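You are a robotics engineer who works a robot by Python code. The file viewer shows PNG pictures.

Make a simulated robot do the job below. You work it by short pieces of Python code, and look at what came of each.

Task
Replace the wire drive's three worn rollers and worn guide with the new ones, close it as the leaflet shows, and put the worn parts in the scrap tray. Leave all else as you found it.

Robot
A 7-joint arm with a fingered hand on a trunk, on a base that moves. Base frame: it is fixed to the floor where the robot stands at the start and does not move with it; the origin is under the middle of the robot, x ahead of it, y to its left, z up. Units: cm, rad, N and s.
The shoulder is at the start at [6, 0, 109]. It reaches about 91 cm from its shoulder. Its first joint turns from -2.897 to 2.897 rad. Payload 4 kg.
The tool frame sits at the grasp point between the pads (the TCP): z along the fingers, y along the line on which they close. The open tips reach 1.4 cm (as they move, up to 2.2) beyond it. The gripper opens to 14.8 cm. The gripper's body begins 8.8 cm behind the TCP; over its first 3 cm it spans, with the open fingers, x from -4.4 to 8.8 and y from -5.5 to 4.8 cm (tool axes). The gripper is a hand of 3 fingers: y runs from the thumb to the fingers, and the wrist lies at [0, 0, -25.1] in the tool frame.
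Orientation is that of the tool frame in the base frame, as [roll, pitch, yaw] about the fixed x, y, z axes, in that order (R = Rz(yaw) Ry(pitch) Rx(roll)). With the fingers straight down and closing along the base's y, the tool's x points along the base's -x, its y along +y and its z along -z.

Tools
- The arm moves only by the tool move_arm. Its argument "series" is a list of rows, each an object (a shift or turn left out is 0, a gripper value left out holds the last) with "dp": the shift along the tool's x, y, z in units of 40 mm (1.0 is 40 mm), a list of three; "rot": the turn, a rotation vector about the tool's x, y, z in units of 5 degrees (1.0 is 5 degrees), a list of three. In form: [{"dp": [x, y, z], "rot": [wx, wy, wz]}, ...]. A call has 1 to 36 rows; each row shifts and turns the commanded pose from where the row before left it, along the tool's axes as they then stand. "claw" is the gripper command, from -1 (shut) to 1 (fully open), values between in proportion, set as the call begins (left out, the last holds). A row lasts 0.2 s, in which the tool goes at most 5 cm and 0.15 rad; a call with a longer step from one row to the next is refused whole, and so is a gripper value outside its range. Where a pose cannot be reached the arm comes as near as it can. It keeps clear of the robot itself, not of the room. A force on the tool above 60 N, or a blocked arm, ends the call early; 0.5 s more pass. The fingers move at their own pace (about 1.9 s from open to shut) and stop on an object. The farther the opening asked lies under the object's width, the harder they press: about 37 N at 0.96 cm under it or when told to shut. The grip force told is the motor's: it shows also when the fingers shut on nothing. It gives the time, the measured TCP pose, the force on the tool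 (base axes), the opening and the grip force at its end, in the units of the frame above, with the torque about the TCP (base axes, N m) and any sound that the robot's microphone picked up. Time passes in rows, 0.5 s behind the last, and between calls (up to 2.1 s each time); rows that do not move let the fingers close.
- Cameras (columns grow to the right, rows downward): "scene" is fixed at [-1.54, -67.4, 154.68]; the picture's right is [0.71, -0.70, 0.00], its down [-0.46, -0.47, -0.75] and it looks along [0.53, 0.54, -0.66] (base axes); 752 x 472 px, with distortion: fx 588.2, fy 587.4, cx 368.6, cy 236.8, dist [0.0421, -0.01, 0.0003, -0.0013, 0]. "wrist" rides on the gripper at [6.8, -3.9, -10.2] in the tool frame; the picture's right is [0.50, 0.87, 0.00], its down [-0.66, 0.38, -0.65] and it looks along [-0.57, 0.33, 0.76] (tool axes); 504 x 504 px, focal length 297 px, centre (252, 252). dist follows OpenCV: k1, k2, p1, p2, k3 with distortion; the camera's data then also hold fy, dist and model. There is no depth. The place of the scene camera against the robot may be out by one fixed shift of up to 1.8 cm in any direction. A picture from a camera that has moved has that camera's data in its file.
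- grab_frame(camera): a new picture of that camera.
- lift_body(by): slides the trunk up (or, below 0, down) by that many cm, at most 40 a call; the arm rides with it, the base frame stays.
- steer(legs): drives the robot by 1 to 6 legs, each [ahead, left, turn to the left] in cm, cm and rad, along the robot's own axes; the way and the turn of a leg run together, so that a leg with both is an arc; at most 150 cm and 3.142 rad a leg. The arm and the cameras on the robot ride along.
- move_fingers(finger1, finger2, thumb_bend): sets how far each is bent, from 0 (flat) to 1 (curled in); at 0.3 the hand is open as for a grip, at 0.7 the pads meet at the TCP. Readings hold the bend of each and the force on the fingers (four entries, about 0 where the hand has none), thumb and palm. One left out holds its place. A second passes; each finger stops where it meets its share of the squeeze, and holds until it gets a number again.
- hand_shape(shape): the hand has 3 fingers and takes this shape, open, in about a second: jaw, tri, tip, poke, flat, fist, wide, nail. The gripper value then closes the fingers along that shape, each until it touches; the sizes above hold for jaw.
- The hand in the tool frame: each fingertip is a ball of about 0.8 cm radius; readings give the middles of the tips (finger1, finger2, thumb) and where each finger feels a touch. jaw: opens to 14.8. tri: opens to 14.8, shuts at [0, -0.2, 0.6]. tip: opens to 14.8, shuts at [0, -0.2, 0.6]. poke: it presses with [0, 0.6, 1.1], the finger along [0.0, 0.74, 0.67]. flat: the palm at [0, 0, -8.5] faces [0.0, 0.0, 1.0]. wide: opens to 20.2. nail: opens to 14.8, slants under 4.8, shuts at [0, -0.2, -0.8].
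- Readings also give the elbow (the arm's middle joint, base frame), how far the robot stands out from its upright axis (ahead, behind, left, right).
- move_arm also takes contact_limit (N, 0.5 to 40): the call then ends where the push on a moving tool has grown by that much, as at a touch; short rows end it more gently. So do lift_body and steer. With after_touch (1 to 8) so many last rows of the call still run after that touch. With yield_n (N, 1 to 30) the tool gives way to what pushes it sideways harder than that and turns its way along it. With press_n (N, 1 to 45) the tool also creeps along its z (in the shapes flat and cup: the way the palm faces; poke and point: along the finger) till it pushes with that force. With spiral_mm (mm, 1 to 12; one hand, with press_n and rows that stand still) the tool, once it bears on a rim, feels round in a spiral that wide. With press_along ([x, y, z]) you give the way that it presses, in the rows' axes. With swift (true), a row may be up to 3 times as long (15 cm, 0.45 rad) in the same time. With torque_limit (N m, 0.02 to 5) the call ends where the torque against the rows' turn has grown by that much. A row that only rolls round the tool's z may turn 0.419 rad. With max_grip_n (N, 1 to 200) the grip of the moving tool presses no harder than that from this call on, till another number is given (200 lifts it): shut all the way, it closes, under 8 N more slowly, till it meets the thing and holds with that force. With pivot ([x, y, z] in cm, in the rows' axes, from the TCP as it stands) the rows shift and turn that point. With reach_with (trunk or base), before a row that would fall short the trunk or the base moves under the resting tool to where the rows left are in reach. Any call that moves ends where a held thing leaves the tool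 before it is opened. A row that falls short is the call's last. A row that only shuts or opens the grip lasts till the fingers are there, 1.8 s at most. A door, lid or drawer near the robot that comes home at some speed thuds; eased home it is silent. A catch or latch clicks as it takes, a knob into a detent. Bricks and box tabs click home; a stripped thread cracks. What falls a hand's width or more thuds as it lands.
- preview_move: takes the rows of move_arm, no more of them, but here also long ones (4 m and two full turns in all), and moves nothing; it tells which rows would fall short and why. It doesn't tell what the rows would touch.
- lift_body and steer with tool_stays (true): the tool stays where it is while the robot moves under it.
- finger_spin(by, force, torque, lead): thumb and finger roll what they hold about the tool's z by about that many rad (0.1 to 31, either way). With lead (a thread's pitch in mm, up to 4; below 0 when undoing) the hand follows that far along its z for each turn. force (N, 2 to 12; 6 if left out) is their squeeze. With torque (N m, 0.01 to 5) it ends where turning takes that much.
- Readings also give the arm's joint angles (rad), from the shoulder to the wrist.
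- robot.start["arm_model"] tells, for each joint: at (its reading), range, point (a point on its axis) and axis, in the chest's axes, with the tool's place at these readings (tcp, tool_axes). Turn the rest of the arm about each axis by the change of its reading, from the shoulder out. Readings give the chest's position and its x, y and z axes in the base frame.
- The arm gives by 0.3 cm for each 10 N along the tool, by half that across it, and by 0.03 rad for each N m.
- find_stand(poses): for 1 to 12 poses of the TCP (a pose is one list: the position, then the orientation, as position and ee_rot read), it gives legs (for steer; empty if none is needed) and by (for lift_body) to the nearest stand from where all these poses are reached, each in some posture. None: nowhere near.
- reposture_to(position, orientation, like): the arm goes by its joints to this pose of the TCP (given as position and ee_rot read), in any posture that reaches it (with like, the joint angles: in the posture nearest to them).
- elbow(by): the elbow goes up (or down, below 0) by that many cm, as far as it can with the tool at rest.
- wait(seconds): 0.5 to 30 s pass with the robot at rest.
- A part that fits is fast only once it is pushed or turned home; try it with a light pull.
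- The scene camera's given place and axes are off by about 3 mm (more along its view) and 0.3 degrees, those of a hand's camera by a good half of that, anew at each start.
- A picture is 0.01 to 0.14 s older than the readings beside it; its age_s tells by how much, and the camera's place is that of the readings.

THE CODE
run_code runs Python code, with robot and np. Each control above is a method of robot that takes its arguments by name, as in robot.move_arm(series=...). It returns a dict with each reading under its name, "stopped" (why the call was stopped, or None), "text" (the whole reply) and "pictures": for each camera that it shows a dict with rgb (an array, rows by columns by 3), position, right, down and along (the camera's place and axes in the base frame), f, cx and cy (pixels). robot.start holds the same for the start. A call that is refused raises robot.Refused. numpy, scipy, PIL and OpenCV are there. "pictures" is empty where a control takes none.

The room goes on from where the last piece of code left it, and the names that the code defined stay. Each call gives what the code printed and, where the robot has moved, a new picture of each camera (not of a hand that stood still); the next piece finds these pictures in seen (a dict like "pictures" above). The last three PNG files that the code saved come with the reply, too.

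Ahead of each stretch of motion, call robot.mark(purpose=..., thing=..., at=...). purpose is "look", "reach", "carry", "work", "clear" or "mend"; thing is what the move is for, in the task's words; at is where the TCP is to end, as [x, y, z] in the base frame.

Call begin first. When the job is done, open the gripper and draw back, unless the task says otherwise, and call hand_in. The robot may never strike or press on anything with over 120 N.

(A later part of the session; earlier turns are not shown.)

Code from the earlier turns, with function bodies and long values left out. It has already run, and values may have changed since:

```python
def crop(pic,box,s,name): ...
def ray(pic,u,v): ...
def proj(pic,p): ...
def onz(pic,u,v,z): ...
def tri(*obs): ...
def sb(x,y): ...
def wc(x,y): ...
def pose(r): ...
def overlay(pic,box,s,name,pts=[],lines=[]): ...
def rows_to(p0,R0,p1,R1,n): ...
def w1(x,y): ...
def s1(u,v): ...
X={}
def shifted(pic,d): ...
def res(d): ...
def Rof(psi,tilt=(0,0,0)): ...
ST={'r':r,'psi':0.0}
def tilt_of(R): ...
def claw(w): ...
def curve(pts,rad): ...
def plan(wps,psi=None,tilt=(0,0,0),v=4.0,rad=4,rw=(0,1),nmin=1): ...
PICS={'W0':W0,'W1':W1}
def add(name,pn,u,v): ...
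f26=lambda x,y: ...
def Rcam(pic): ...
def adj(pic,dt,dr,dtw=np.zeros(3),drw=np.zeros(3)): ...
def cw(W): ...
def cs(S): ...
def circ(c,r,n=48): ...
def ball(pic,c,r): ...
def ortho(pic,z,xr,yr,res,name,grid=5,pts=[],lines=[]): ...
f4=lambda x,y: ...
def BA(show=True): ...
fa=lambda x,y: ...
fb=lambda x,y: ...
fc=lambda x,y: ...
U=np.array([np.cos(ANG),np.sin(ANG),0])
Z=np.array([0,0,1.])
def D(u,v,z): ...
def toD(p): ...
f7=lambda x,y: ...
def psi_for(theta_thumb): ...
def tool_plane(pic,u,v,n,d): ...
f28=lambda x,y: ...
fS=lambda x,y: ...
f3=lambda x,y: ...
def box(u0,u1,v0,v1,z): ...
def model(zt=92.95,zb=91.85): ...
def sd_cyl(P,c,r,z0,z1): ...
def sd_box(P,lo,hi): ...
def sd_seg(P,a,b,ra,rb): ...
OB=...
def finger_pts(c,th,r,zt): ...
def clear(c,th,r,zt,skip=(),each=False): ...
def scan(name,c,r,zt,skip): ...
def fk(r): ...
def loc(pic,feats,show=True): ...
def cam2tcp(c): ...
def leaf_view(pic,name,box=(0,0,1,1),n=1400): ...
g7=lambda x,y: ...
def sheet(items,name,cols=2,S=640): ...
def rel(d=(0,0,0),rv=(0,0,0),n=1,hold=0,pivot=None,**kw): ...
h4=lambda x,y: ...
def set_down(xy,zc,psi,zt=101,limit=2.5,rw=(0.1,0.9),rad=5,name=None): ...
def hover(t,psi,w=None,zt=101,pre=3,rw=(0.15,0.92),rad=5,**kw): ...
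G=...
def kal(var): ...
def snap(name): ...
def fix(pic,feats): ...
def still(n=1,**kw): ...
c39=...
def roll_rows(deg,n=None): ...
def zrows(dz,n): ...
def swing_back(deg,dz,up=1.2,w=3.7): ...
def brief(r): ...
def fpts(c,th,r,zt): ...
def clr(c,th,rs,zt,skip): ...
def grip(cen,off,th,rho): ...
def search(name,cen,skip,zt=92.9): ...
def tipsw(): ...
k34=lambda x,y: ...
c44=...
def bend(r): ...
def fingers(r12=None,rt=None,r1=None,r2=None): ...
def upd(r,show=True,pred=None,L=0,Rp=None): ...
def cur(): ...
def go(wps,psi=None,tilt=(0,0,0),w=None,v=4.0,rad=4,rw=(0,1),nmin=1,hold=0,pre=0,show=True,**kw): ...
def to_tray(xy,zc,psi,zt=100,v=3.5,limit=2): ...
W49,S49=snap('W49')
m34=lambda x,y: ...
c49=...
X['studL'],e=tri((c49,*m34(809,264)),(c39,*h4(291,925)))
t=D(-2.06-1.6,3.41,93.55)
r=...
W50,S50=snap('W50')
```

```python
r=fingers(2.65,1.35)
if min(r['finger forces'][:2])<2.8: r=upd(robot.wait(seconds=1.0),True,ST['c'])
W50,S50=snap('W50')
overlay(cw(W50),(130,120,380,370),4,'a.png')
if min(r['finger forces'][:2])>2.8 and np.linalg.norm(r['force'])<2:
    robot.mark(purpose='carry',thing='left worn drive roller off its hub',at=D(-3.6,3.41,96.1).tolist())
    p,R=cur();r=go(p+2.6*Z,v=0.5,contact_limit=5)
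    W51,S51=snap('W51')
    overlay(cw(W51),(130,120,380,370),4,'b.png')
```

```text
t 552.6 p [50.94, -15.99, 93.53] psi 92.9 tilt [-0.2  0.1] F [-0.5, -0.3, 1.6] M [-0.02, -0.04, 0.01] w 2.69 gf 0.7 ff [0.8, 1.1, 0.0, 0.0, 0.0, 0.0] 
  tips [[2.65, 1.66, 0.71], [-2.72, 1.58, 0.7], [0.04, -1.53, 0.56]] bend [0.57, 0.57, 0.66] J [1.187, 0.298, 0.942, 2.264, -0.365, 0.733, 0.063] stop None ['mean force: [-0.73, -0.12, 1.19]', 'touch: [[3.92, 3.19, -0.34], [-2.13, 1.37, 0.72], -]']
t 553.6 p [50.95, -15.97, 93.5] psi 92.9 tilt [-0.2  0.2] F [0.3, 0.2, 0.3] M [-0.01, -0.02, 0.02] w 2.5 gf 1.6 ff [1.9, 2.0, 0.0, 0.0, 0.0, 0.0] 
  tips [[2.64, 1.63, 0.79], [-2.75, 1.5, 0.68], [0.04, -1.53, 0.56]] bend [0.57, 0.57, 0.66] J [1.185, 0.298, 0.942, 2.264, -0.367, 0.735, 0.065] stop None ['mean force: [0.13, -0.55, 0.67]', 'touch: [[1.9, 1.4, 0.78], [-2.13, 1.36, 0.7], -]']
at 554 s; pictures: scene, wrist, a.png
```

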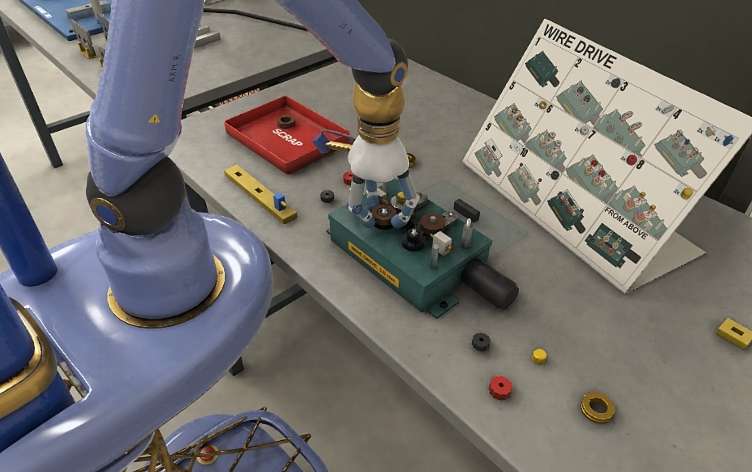

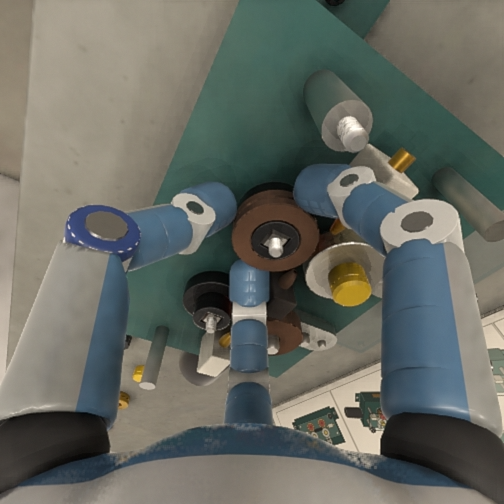

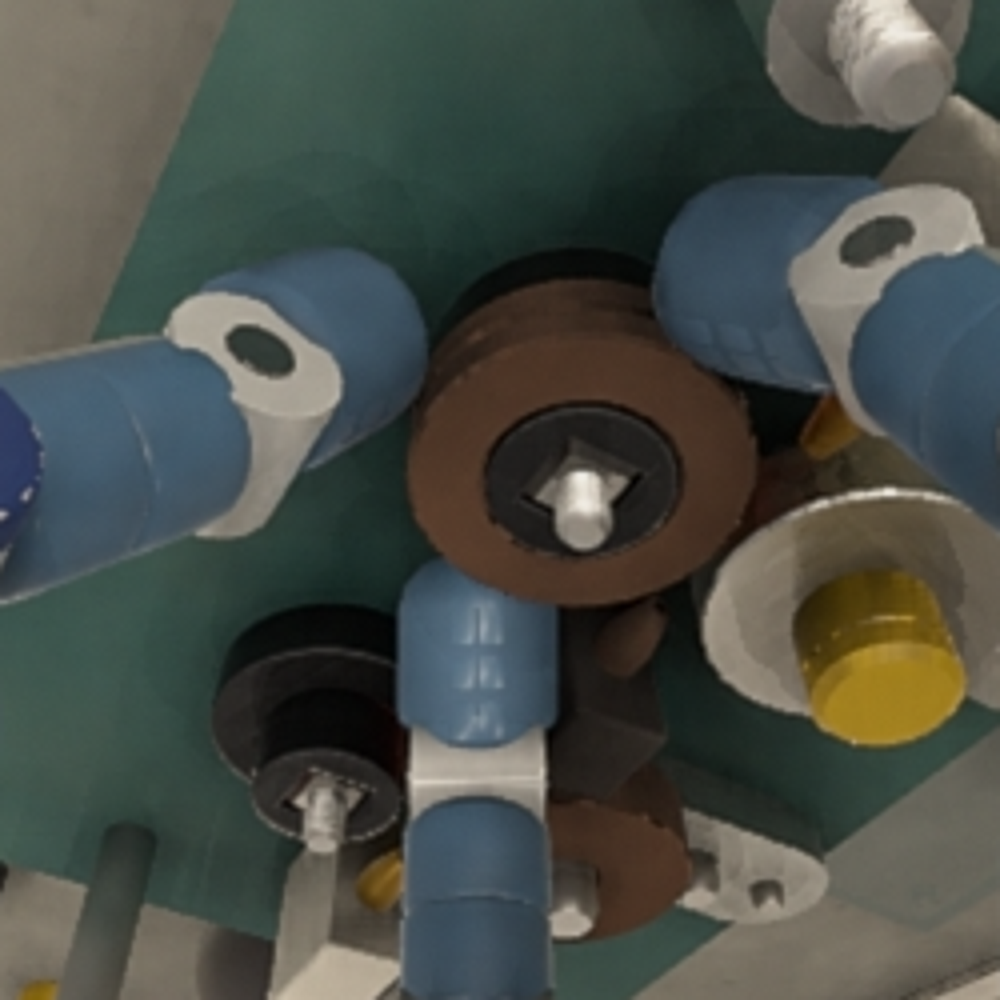

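```python
r=fingers(2.3)
if min(r['finger forces'][:2])>2.8 and np.linalg.norm(r['force'])<2:
    robot.mark(purpose='carry',thing='left worn drive roller off its hub',at=D(-3.6,3.41,96.1).tolist())
    p,R=cur();r=go(p+2.6*Z,v=0.5,contact_limit=5)
W51,S51=snap('W51')
overlay(cw(W51),(130,120,380,370),4,'b.png')
```

```text
t 554.6 p [51.02, -16.1, 93.47] psi 92.9 tilt [-0.2  0.2] F [0.7, -0.1, 1.5] M [-0.02, 0.0, 0.01] w 2.37 gf 3.4 ff [3.5, 3.5, 0.1, 0.0, 0.0, 0.1] 
  tips [[2.53, 1.44, 0.76], [-2.75, 1.5, 0.68], [0.04, -1.53, 0.56]] bend [0.58, 0.58, 0.66] J [1.183, 0.3, 0.941, 2.262, -0.367, 0.735, 0.066] stop None ['mean force: [0.71, -0.13, 0.67]', 'touch: [[1.9, 1.2, 0.81], [-2.06, 1.32, 0.69], -]']
t 556.3 p [50.92, -16.02, 96.13] psi 92.9 tilt [-0.2  0.2] F [-0.3, -0.4, -0.4] M [-0.02, 0.02, -0.01] w 2.37 gf 2.9 ff [2.9, 2.9, 0.0, 0.0, 0.0, 0.0] 
  tips [[2.53, 1.44, 0.76], [-2.75, 1.5, 0.68], [0.04, -1.53, 0.56]] bend [0.58, 0.57, 0.66] J [1.243, 0.229, 0.993, 2.231, -0.269, 0.805, -0.023] stop None ['touch: [[1.82, 1.21, 0.81], [-2.13, 1.2, 0.76], -]', "joints allow a turn about the tool's z of: [3.142, -3.84]"]
  in drive [-3.59  3.57 96.11]
at 556 s; pictures: scene, wrist, b.png
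```

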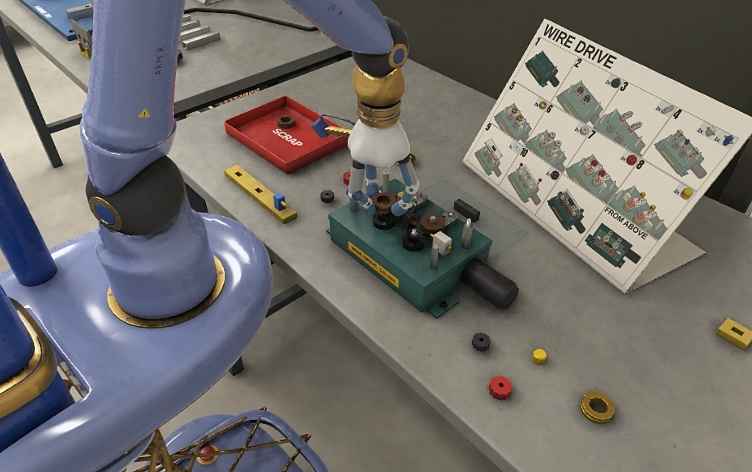

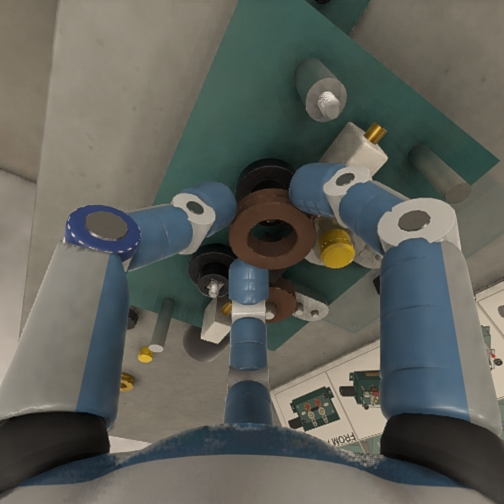

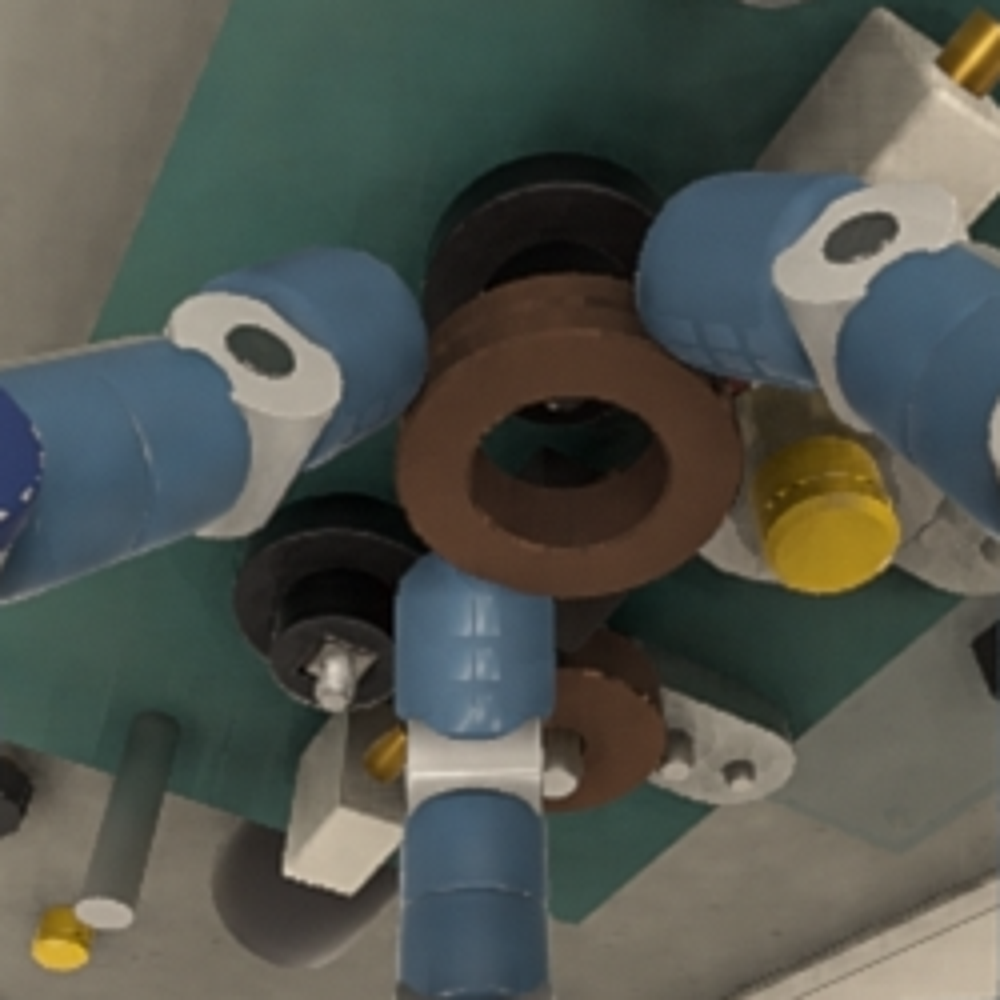

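```python
robot.mark(purpose='carry',thing='worn drive roller to the scrap tray',at=[65,19,86.9])
to_tray([65,19],86.95,psi_for(180),limit=1.5)
W52,S52=snap('W52')
for s,n in ((1,'L'),(-1,'R')):
    OB['hub'+n]=lambda P,s=s:np.minimum(np.minimum(sd_cyl(P,[-2.08,s*3.41],1.9,90.85,91.85),sd_cyl(P,[-2.08,s*3.41],1.1,90.85,93.05)),sd_cyl(P,[-2.08,s*3.41],.3,93,93.95))
gone=('capR','knobR','knobL','driveL','driveR')
for zt in (93.1,93.3):
  for r_ in (2.0,2.2): print(zt,r_,[(th,)+clr((0,0),th,[r_]*3,zt,gone+('guide',)) for th in (0,10,20,30,45,60,75,90,100,110)])
print('no pressR',[(th,)+clr((0,0),th,[2.1]*3,93.2,gone+('guide','pressR')) for th in range(0,120,10)])
print('pressR',[(th,)+clr((2.06,-3.41),th,[3.1]*3,92.9,gone+('guide','pressR')) for th in (15,20,25,30,35,85,90,95,100)])
print('pressR with guide',[(th,)+clr((2.06,-3.41),th,[3.1]*3,92.9,gone+('pressR',)) for th in (15,20,25,30,35,40,80,85,90,95,100)])
overlay(cs(S52),(360,180,470,270),12,'b.png')
```

```text
t 559.9 p [65.11, 18.8, 87.56] psi 93.5 tilt [0.  0.1] F [-1.0, 0.1, -2.2] M [0.0, 0.02, 0.02] w 2.33 gf 2.9 ff [2.8, 2.8, 0.1, 0.1, 0.1, 0.0] 
  tips [[2.53, 1.44, 0.76], [-2.75, 1.5, 0.68], [0.04, -1.53, 0.56]] bend [0.58, 0.57, 0.66] J [0.021, 0.867, 0.759, 1.583, -0.684, 0.976, 1.019] stop None ['touch: [[1.9, 1.18, 0.78], [-2.11, 1.33, 0.76], -]', "joints allow a turn about the tool's z of: [3.142, -4.363]"]
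  in drive [ 8.65 39.1  87.58]
t 561.3 p [65.1, 18.86, 87.09] psi 93.5 tilt [0.1 0.1] F [0.4, 0.7, 0.4] M [0.01, 0.01, 0.03] w 2.34 gf 3.9 ff [3.4, 3.4, 0.0, 0.0, 0.1, 0.0] 
  tips [[2.53, 1.44, 0.76], [-2.75, 1.5, 0.68], [0.04, -1.53, 0.56]] bend [0.58, 0.57, 0.66] J [0.016, 0.876, 0.75, 1.585, -0.689, 0.965, 1.023] stop stopped in row 5: the force on the tool changed by as much as was asked; the commanded pose now lies on the row's line, as far along as the tool got ['touch: [[2.04, 1.31, 0.98], [-2.09, 1.35, 0.9], -]', "joints allow a turn about the tool's z of: [3.142, -4.363]", "stopped in row 5: the force on the tool changed by as much as was asked; the commanded pose now lies on the row's line, as far along as the tool got"]
  in drive [ 8.64 39.13 87.06]
93.1 2.0 [(0, -0.16, 'hubL'), (10, -0.11, 'hubL'), (20, -0.2, 'pressL'), (30, -0.49, 'pressL'), (45, -0.75, 'pressL'), (60, -0.87, 'pressL'), (75, -0.75, 'pressR'), (90, -0.49, 'pressR'), (100, -0.2, 'pressR'), (110, -0.11, 'hubR')]
93.1 2.2 [(0, -0.3, 'hubL'), (10, -0.24, 'hubL'), (20, -0.25, 'pressL'), (30, -0.56, 'pressL'), (45, -0.87, 'pressL'), (60, -0.87, 'pressL'), (75, -0.87, 'pressL'), (90, -0.56, 'pressR'), (100, -0.25, 'pressR'), (110, -0.24, 'hubR')]
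93.3 2.0 [(0, -0.03, 'hubL'), (10, 0.02, 'hubL'), (20, -0.1, 'pressL'), (30, -0.38, 'pressL'), (45, -0.65, 'pressL'), (60, -0.69, 'capL'), (75, -0.65, 'pressR'), (90, -0.38, 'pressR'), (100, -0.1, 'pressR'), (110, 0.02, 'hubR')]
93.3 2.2 [(0, -0.17, 'hubL'), (10, -0.12, 'hubL'), (20, -0.17, 'pressL'), (30, -0.49, 'pressL'), (45, -0.67, 'pressL'), (60, -0.85, 'capL'), (75, -0.67, 'pressL'), (90, -0.49, 'pressR'), (100, -0.17, 'pressR'), (110, -0.12, 'hubR')]
no pressR [(0, -0.16, 'hubL'), (10, -0.12, 'hubL'), (20, -0.18, 'pressL'), (30, -0.47, 'pressL'), (40, -0.71, 'pressL'), (50, -0.77, 'pressL'), (60, -0.78, 'capL'), (70, -0.77, 'pressL'), (80, -0.67, 'pressL'), (90, -0.4, 'pressL'), (100, -0.1, 'pressL'), (110, -0.12, 'hubR')]
pressR [(15, -0.52, 'whiteR'), (20, -0.23, 'whiteR'), (25, 0.07, 'whiteR'), (30, 0.1, 'hubR'), (35, -0.17, 'hubR'), (85, -0.17, 'hubR'), (90, -0.24, 'whiteR'), (95, -0.38, 'whiteR'), (100, -0.52, 'whiteR')]
pressR with guide [(15, -0.69, 'guide'), (20, -0.52, 'guide'), (25, -0.38, 'guide'), (30, -0.24, 'guide'), (35, -0.17, 'hubR'), (40, -0.43, 'hubR'), (80, -0.43, 'hubR'), (85, -0.17, 'hubR'), (90, -0.24, 'whiteR'), (95, -0.38, 'whiteR'), (100, -0.52, 'whiteR')]
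at 561 s; pictures: scene, wrist, b.png
```

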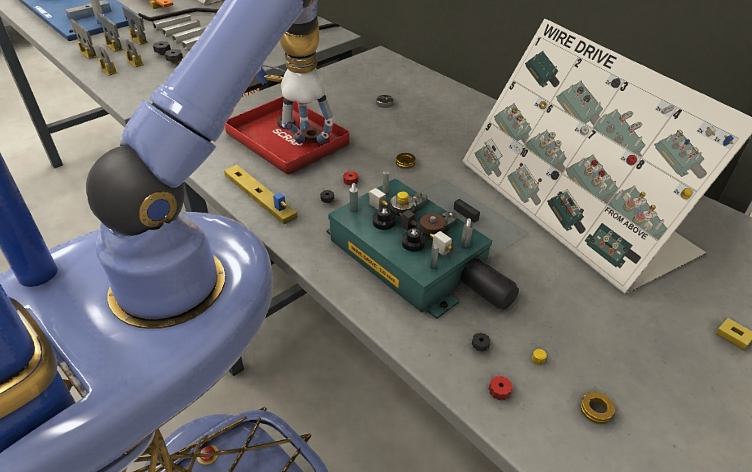

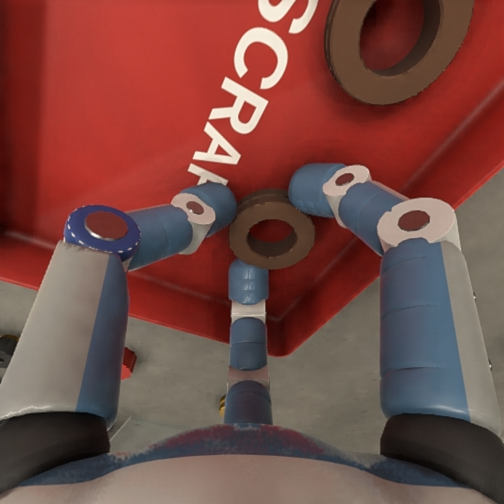

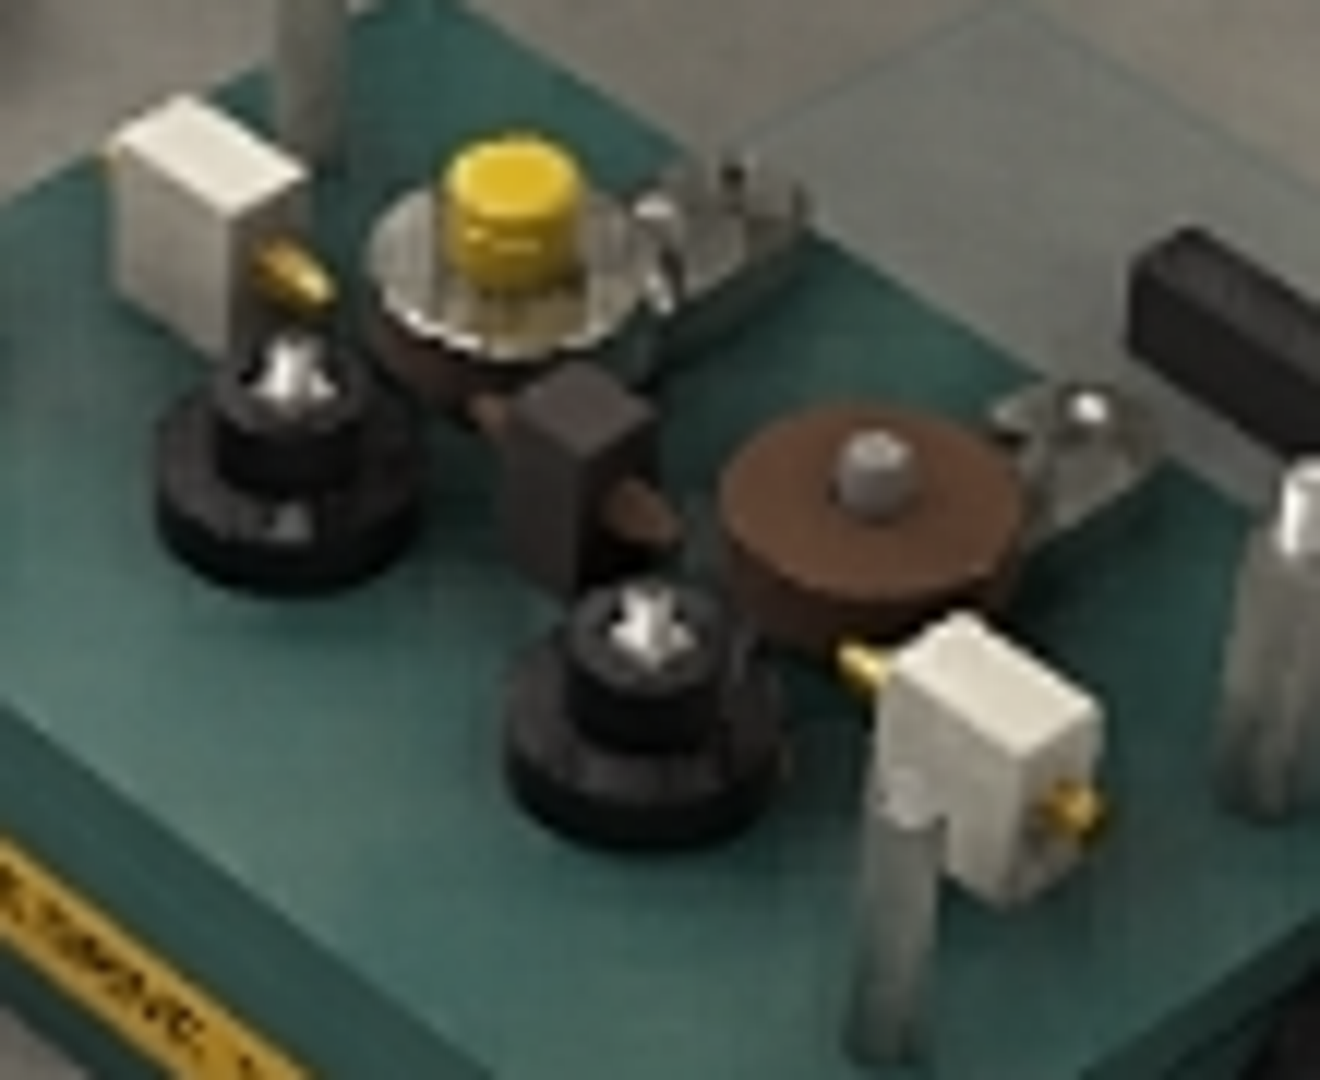

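```python
print(clr((-0.97,0),0,[2.95,1.5,1.5],93.15,gone+('guide',)),clr((-0.97,0),0,[2.95,1.5,1.5],93.15,gone))
robot.mark(purpose='clear',thing='worn drive roller in the scrap tray',at=cur()[0].tolist())
fingers(3.4,2.95)
t=D(-0.97,0,96.6)
robot.mark(purpose='reach',thing='worn guide',at=D(-0.97,0,93.75).tolist())
p,R=cur();rows,_=plan([[p[0],p[1],100.5],[t[0],t[1],100.5],t],psi_for(0),rad=5,rw=(0.08,0.95));print(len(rows),robot.preview_move(series=rows)['text'])
hover(t,psi_for(0),zt=100.5,pre=0,rw=(0.08,0.95),max_grip_n=22)
fingers(1.45)
W53,S53=snap('W53')
overlay(cw(W53),(50,30,450,380),3.4,'a.png',[],[box(-.72,.72,-.72,.72,93.6)]+[circ([*q[:2],93.15],.8) for q in tipsw()])
```

```text
(-0.04, 'hubL') (-0.04, 'hubL')
t 562.5 p [65.11, 18.84, 87.09] psi 93.5 tilt [0.  0.1] F [0.0, -0.2, 0.9] M [-0.02, -0.03, 0.0] w 4.03 gf 0.1 ff [0.0, 0.2, 0.0, 0.1, 0.0, 0.0] 
  tips [[3.01, 1.68, 0.73], [-2.99, 1.75, 0.7], [0.05, -2.99, 0.64]] bend [0.56, 0.55, 0.58] J [0.016, 0.876, 0.75, 1.583, -0.689, 0.965, 1.023] stop None ['mean force: [-0.32, -0.27, 0.44]']
27 every row is in reach
fingertips at the last pose, as now bent (base frame): [[51.5, -22.6, 95.9], [51.8, -16.6, 95.9], [56.4, -19.8, 96.0]]
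t 568.2 p [53.44, -19.74, 96.61] psi 273.0 tilt [-0.   0.2] F [-0.4, 0.3, -0.2] M [0.0, -0.02, 0.02] w 4.15 gf 0.2 ff [0.0, 0.1, 0.1, 0.0, 0.0, 0.1] 
  tips [[3.12, 1.87, 0.6], [-3.07, 1.8, 0.59], [0.05, -2.99, 0.64]] bend [0.55, 0.55, 0.58] J [0.571, 0.216, 0.183, 2.101, -0.054, 0.831, 2.836] stop None ["joints allow a turn about the tool's z of: [0.175, -6.283]"]
  in drive [-9.00e-01  2.00e-02  9.66e+01]
t 569.1 p [53.45, -19.75, 96.64] psi 272.8 tilt [0.1 0. ] F [-0.1, 0.1, 0.1] M [-0.01, -0.03, 0.0] w 2.58 gf 0.1 ff [0.1, 0.0, 0.0, 0.0, 0.1, 0.0] 
  tips [[1.41, 0.77, 0.62], [-1.46, 0.78, 0.6], [0.05, -2.99, 0.64]] bend [0.66, 0.66, 0.58] J [0.571, 0.215, 0.183, 2.103, -0.054, 0.829, 2.834] stop None ['mean force: [0.12, 0.22, -0.07]']
at 569 s; pictures: scene, wrist, a.png
```

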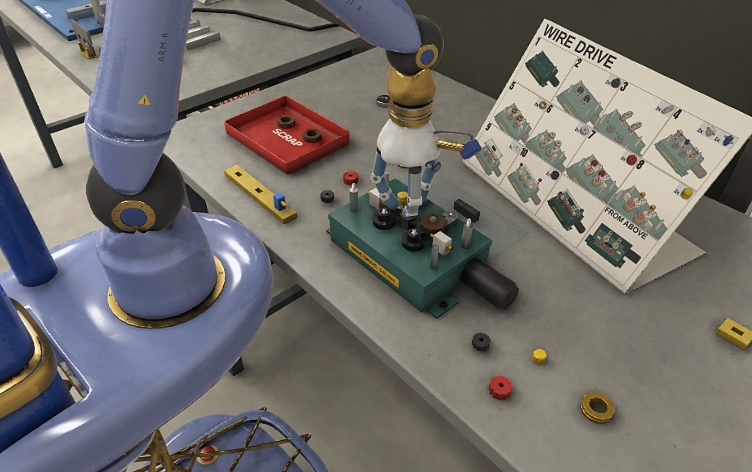

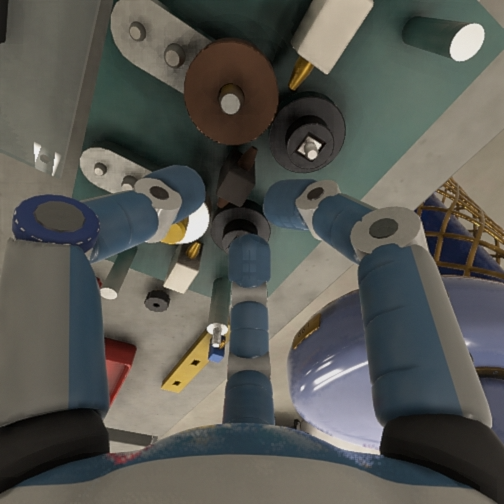

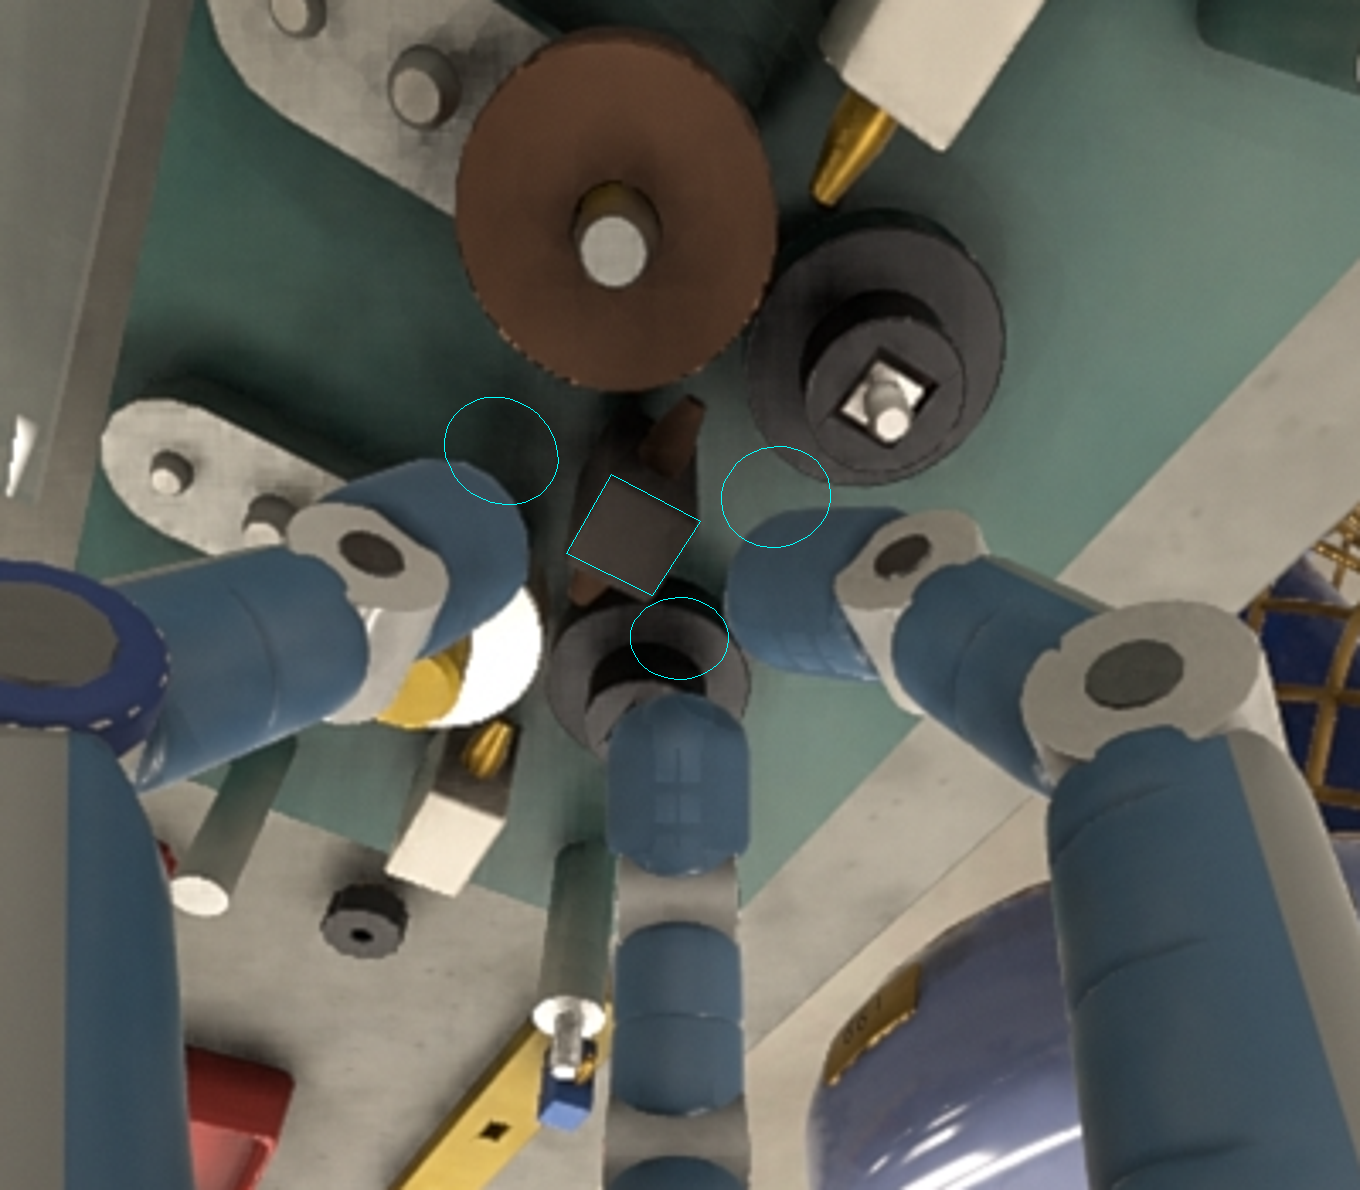

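```python
c53=fix(W53,[(X['postNR'],(466.5,41.5)),(X['sR'],k34(891,423)),(X['postFL'],k34(200,895)),(G['postL'],k34(569,1015)),(X['studL'],k34(565,1073)),(X['wLFo'],k34(386,873)),(D(-.74,8.6,93.6),k34(455,897)),(D(-.74,-6.2,93.6),k34(944,151))])
print('axle',toD(onz(c53,*k34(613,250),93.88)))
t=D(-0.97,0,93.85)
r=go([t+1.9*Z,t],psi=psi_for(0),v=0.7,rad=0.5,contact_limit=2.5)
W54,S54=snap('W54')
overlay(cw(W54),(130,120,380,370),4,'a.png')
if ST['p'][2]<94.0:
    r=upd(robot.move_fingers(finger1=0.715,finger2=0.715,thumb_bend=bend(1.5)),True,ST['c'])
    r=upd(robot.wait(seconds=1.0),True,ST['c'])
W55,S55=snap('W55')
overlay(cw(W55),(130,120,380,370),4,'b.png')
```

```text
loc [-0.01 -0.04 -0.04] [ 0.07 -0.02 -0.01] res [-0.7 -0.  -0.1  1.4 -0.9  0.3  0.3  1.   0.1 -0.3 -0.  -0.9  0.7 -0.2
  0.9 -0.9]
tcp in drive [-8.100e-01  8.000e-02  9.658e+01] was [-8.400e-01  2.000e-02  9.659e+01] aim [-8.600e-01  5.000e-02  9.659e+01]
axle [ 2.05461308 -3.41169737 93.88      ]
t 570.7 p [53.48, -19.63, 93.86] psi 273.3 tilt [-0.1  0.1] F [0.2, -0.6, 0.5] M [0.06, 0.0, 0.0] w 2.52 gf 0.1 ff [0.0, 0.7, 0.0, 0.0, 0.0, 0.0] 
  tips [[1.42, 0.64, 0.61], [-1.28, 0.84, 0.66], [0.05, -2.99, 0.64]] bend [0.66, 0.66, 0.58] J [0.557, 0.267, 0.169, 2.135, -0.068, 0.747, 2.855] stop None ['touch: [-, [-3.23, 1.38, -0.1], -]', "joints allow a turn about the tool's z of: [0.175, -6.283]"]
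  in drive [-8.800e-01  3.000e-02  9.381e+01]
t 571.9 p [53.55, -19.58, 93.94] psi 273.3 tilt [-0.1 -0.1] F [3.4, -0.7, 0.2] M [-0.01, -0.09, -0.04] w 1.08 gf 21.1 ff [10.5, 10.7, 0.0, 0.0, 21.7, 0.1] 
  tips [[0.73, 0.59, 0.57], [-0.74, 0.66, 0.61], [0.05, -1.86, 0.77]] bend [0.7, 0.7, 0.66] J [0.559, 0.267, 0.169, 2.135, -0.066, 0.744, 2.855] stop None ['mean force: [1.14, 0.0, 0.24]', 'touch: [[0.66, 0.14, 0.63], [-0.55, 0.11, 0.58], [0.0, -1.41, 0.77]]']
t 572.9 p [53.52, -19.59, 93.91] psi 273.3 tilt [-0.1 -0.1] F [3.5, -0.4, 0.4] M [-0.02, -0.07, 0.03] w 1.07 gf 22.4 ff [11.0, 11.6, 0.0, 0.0, 22.9, 0.0] 
  tips [[0.68, 0.49, 0.62], [-0.76, 0.49, 0.59], [0.05, -1.86, 0.77]] bend [0.7, 0.7, 0.66] J [0.559, 0.265, 0.169, 2.136, -0.066, 0.742, 2.854] stop None ['mean force: [2.65, -0.29, -0.2]', 'touch: [[0.56, 0.05, 0.62], [-0.62, 0.04, 0.58], [0.05, -1.52, 0.88]]']
at 573 s; pictures: scene, wrist, a.png, b.png
```

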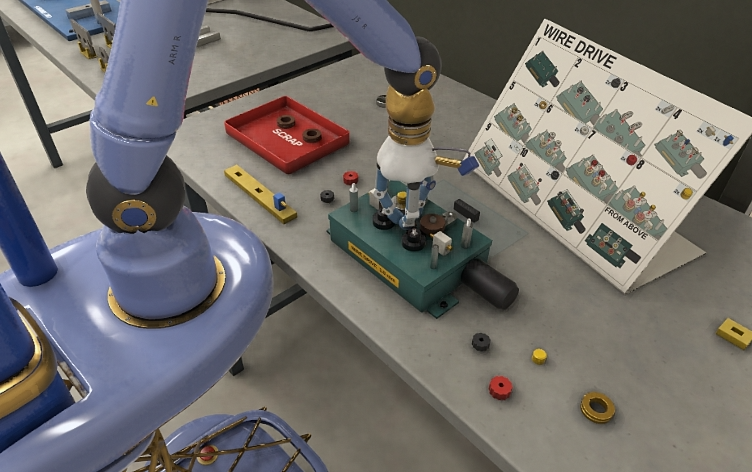

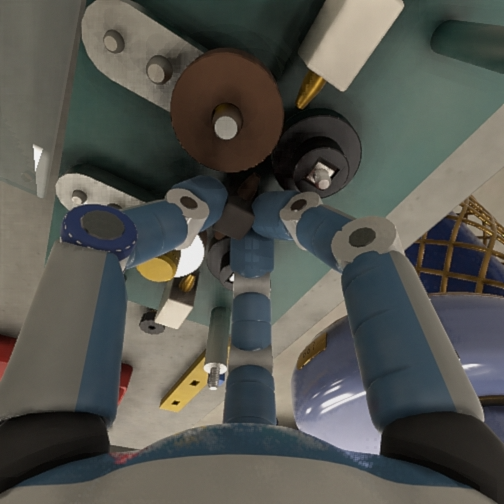

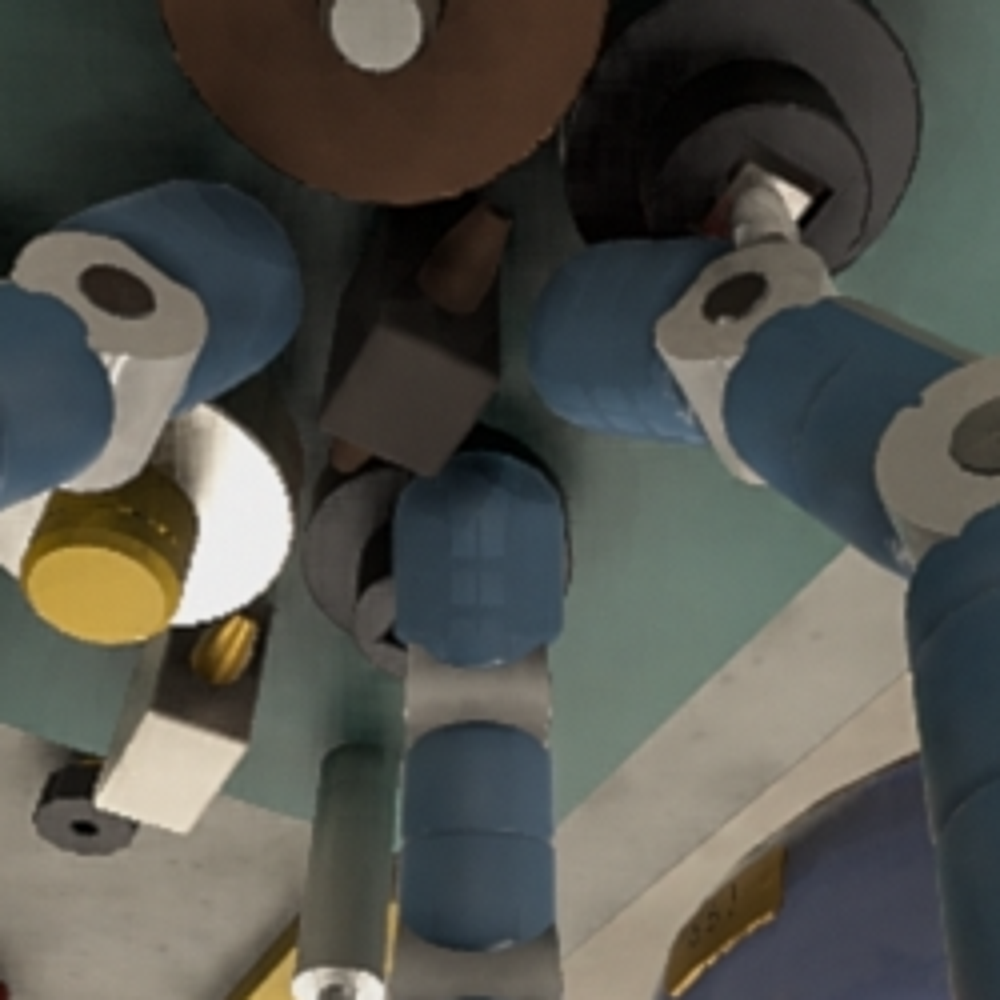

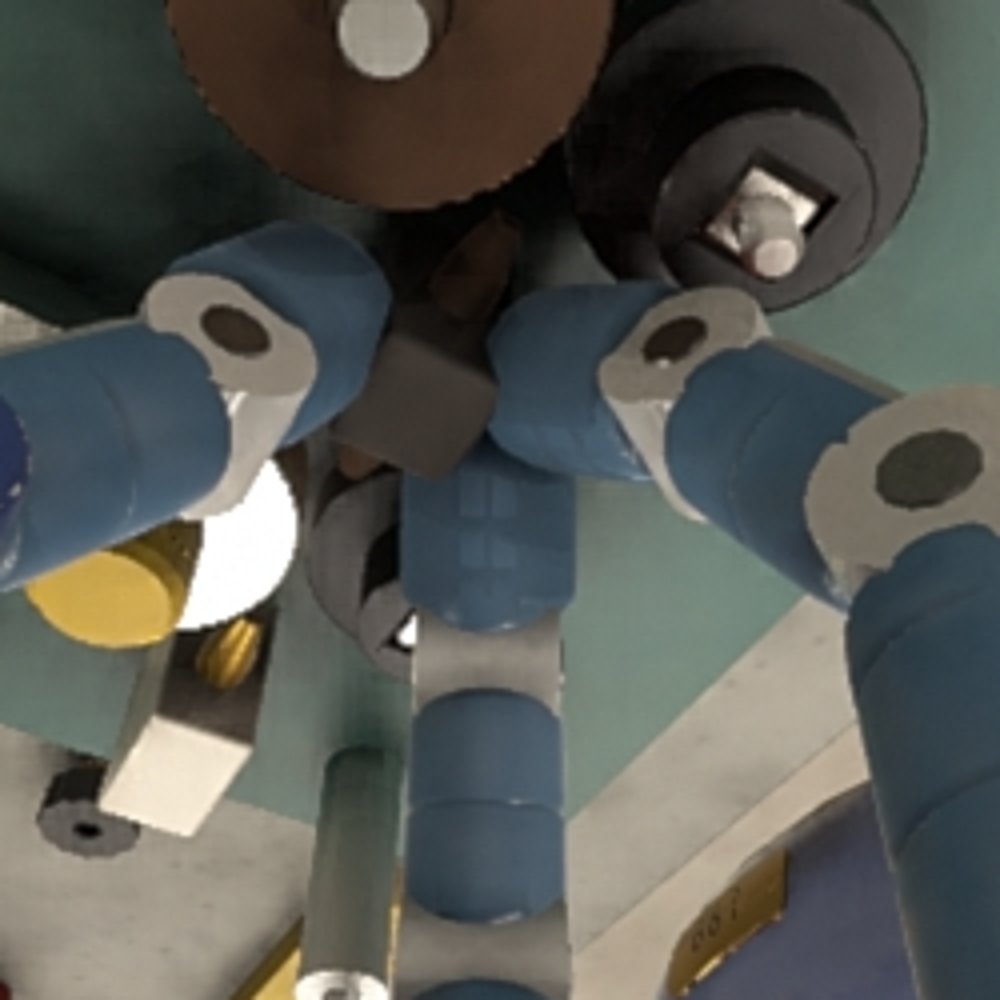

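```python
robot.mark(purpose='work',thing='pull the worn guide out',at=D(-0.8,0,97.2).tolist())
p,R=cur();t=p+0.12*U
r=go([t,t+3.3*Z],v=0.45,rad=0.1,contact_limit=22)
W56,S56=snap('W56')
overlay(cw(W56),(130,120,380,370),4,'a.png');crop(S56,(370,170,450,250),12,'b.png')
```

```text
t 575.2 p [53.45, -19.66, 97.06] psi 273.3 tilt [-0.1  0. ] F [0.6, 0.9, -0.5] M [0.02, -0.04, 0.04] w 1.08 gf 23.2 ff [12.2, 12.4, 0.0, 0.0, 21.4, 0.0] 
  tips [[0.72, 0.57, 0.59], [-0.76, 0.49, 0.59], [0.05, -1.86, 0.77]] bend [0.7, 0.7, 0.66] J [0.559, 0.206, 0.168, 2.096, -0.047, 0.843, 2.836] stop None ['touch: [[0.63, 0.1, 0.64], [-0.63, 0.02, 0.61], [0.06, -1.47, 0.78]]', "joints allow a turn about the tool's z of: [0.175, -6.283]"]
  in drive [-8.700e-01 -1.000e-02  9.701e+01]
at 575 s; pictures: scene, wrist, a.png, b.png
```

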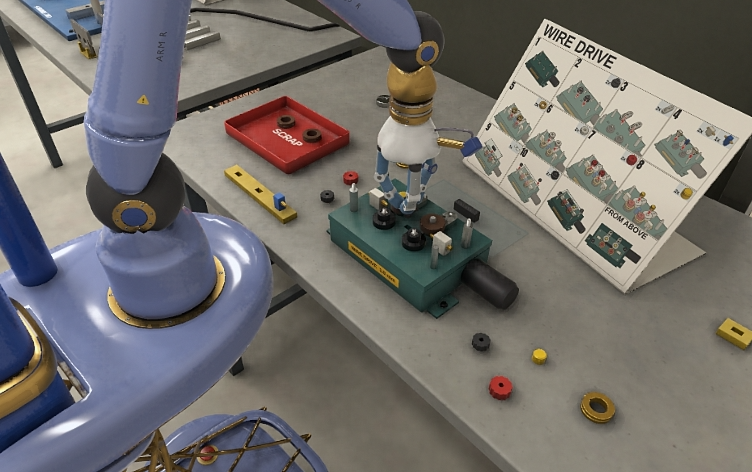

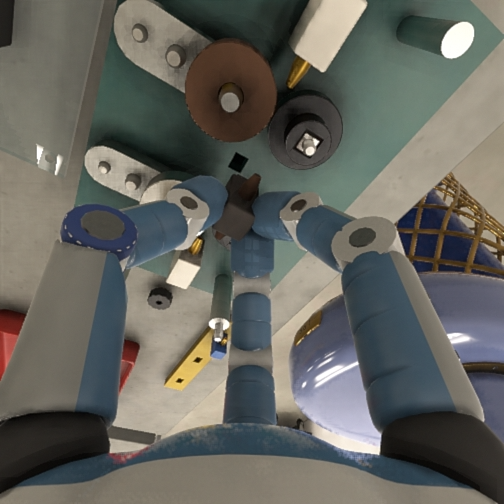

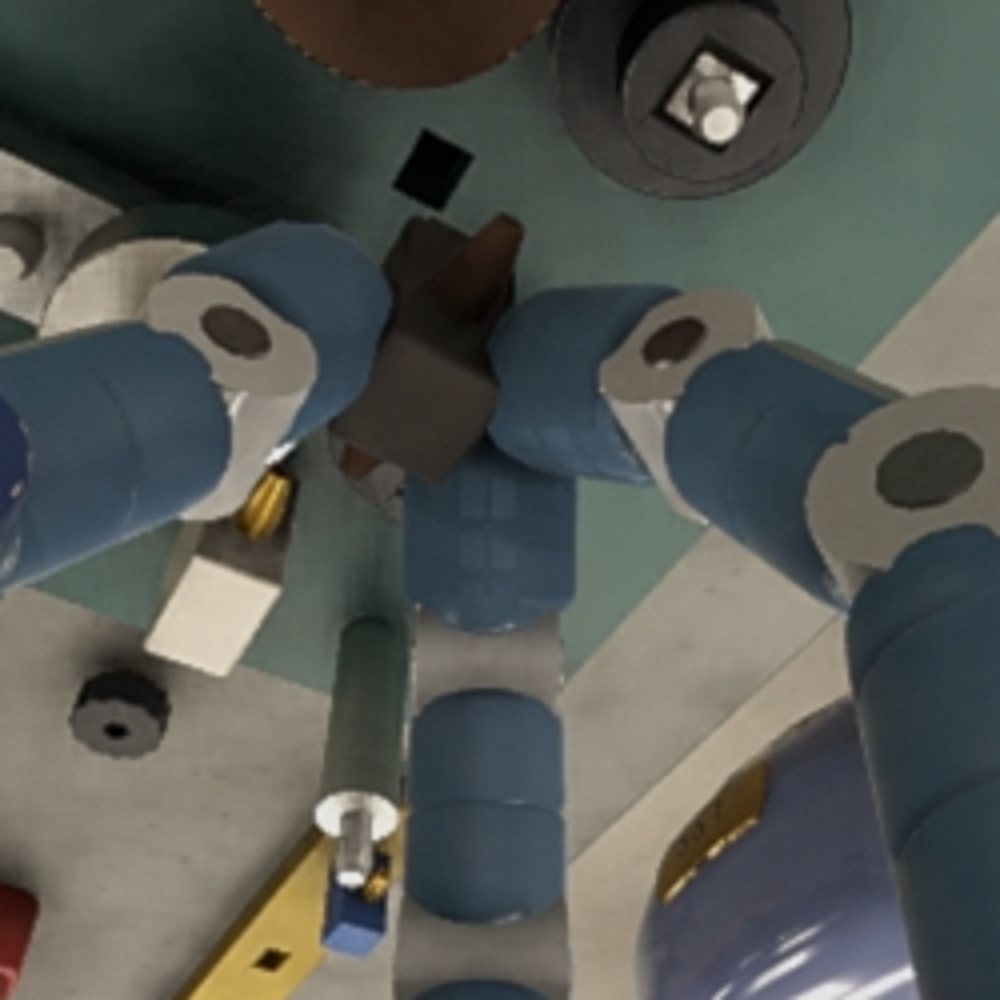

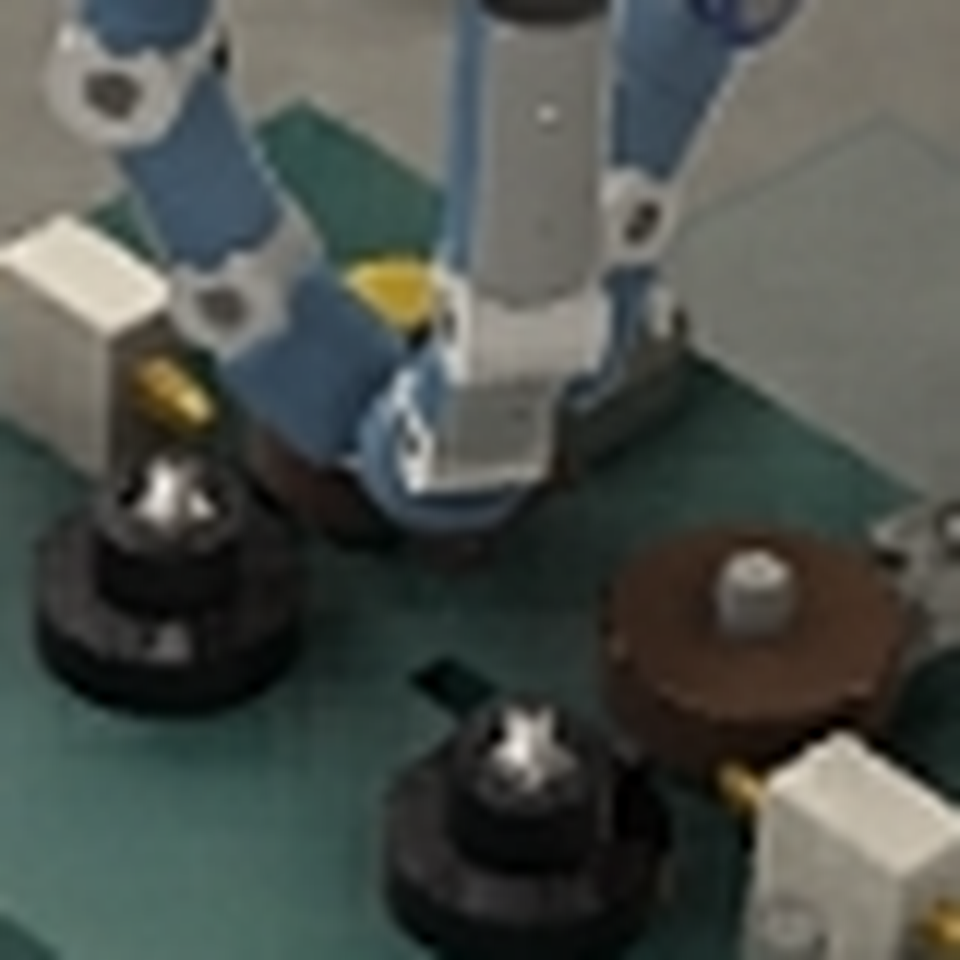

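```python
import inspect
print(list(OB.keys())); print({k:np.round(v,2).tolist() for k,v in X.items()})
print(ST['r']['text'])
W=PICS['W56'];crop(W,(0,0,504,504),2,'a.png');crop(PICS['SW56'],(0,0,752,472),1.6,'b.png')
```

```text
['deck', 'guide', 'knobL', 'driveL', 'hubL', 'pressL', 'capL', 'axleL', 'armL', 'whiteL', 'postsL', 'knobR', 'driveR', 'hubR', 'pressR', 'capR', 'axleR', 'armR', 'whiteR', 'postsR']
{'nutR': [57.4, -29.1, 97.04], 'nutL': [51.22, -10.35, 97.05], 'redR': [52.07, -23.0, 94.46], 'redL': [52.46, -16.23, 94.51], 'yelR': [56.19, -23.29, 94.37], 'postNR': [50.23, -28.73, 95.03], 'postFL': [58.41, -10.78, 95.07], 'cNL': [47.37, -8.21, 90.78], 'cFR': [61.48, -31.29, 90.87], 'foot': [47.06, -32.63, 85.36], 'leaf': [82.96, -9.39, 84.48], 'steel': [88.93, 18.94, 85.33], 'brass2': [50.06, -57.2, 86.0], 'cNR': [46.14, -30.44, 90.85], 'yelL': [56.57, -16.44, 94.41], 'gNL': [53.66, -19.01, 93.58], 'gFL': [55.12, -19.15, 93.65], 'gFR': [54.97, -20.55, 93.61], 'gNR': [53.56, -20.47, 93.52], 'wRNi': [53.27, -25.92, 93.53], 'wRFi': [54.75, -25.95, 93.59], 'wRNo': [53.13, -28.31, 93.64], 'studR': [57.44, -29.01, 96.22], 'pinR1': [58.94, -23.45, 92.3], 'pinR2': [60.54, -23.52, 91.92], 'pinL1': [59.29, -16.6, 92.54], 'pinL2': [60.86, -16.69, 92.24], 'wRnoz': [54.06, -24.72, 92.52], 'wRFo': [54.59, -28.35, 93.67], 'wLFo': [55.51, -11.17, 93.56], 'wLFi': [55.43, -13.62, 93.63], 'wLNi': [53.66, -13.5, 93.66], 'wLnoz': [54.6, -14.81, 92.7], 'cFL': [62.69, -9.03, 90.85], 'kR': [52.09, -23.04, 94.5], 'kL': [52.46, -16.23, 94.52], 'sR': [52.07, -22.98, 93.93], 'sL': [52.45, -16.21, 93.94], 'studL': [51.18, -10.35, 96.24]}
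t: 575.2
position: [53.45, -19.66, 97.06]
ee_rot: [3.141, -0.002, -1.629]
force: [0.6, 0.9, -0.5]
moment: [0.02, -0.04, 0.04]
gripper_width: 1.08
finger_force: 23.2
shape: fingers
bend: [0.7, 0.7, 0.66]
finger forces: [12.2, 12.4, 0.0, 0.0, 21.4, 0.0]
fingertips: [[0.72, 0.57, 0.59], [-0.76, 0.49, 0.59], [0.05, -1.86, 0.77]]
touch: [[0.63, 0.1, 0.64], [-0.63, 0.02, 0.61], [0.06, -1.47, 0.78]]
joint angles: [0.559, 0.206, 0.168, 2.096, -0.047, 0.843, 2.836]
elbow: [28.67, -10.39, 140.78]
joints allow a turn about the tool's z of: [0.175, -6.283]
trunk travel left (down, up): [-52.3, 6.7]
robot x, y, heading: [13.22, -5.03, -0.003]
stands out: [46.0, 32.2, 31.1, 31.1]
chest position: [13.56, -5.11, 108.61]
chest axes: [[1.0, -0.0001, 0.0], [0.0001, 1.0, -0.0001], [0.0, 0.0001, 1.0]]
at 575 s; pictures: a.png, b.png
```

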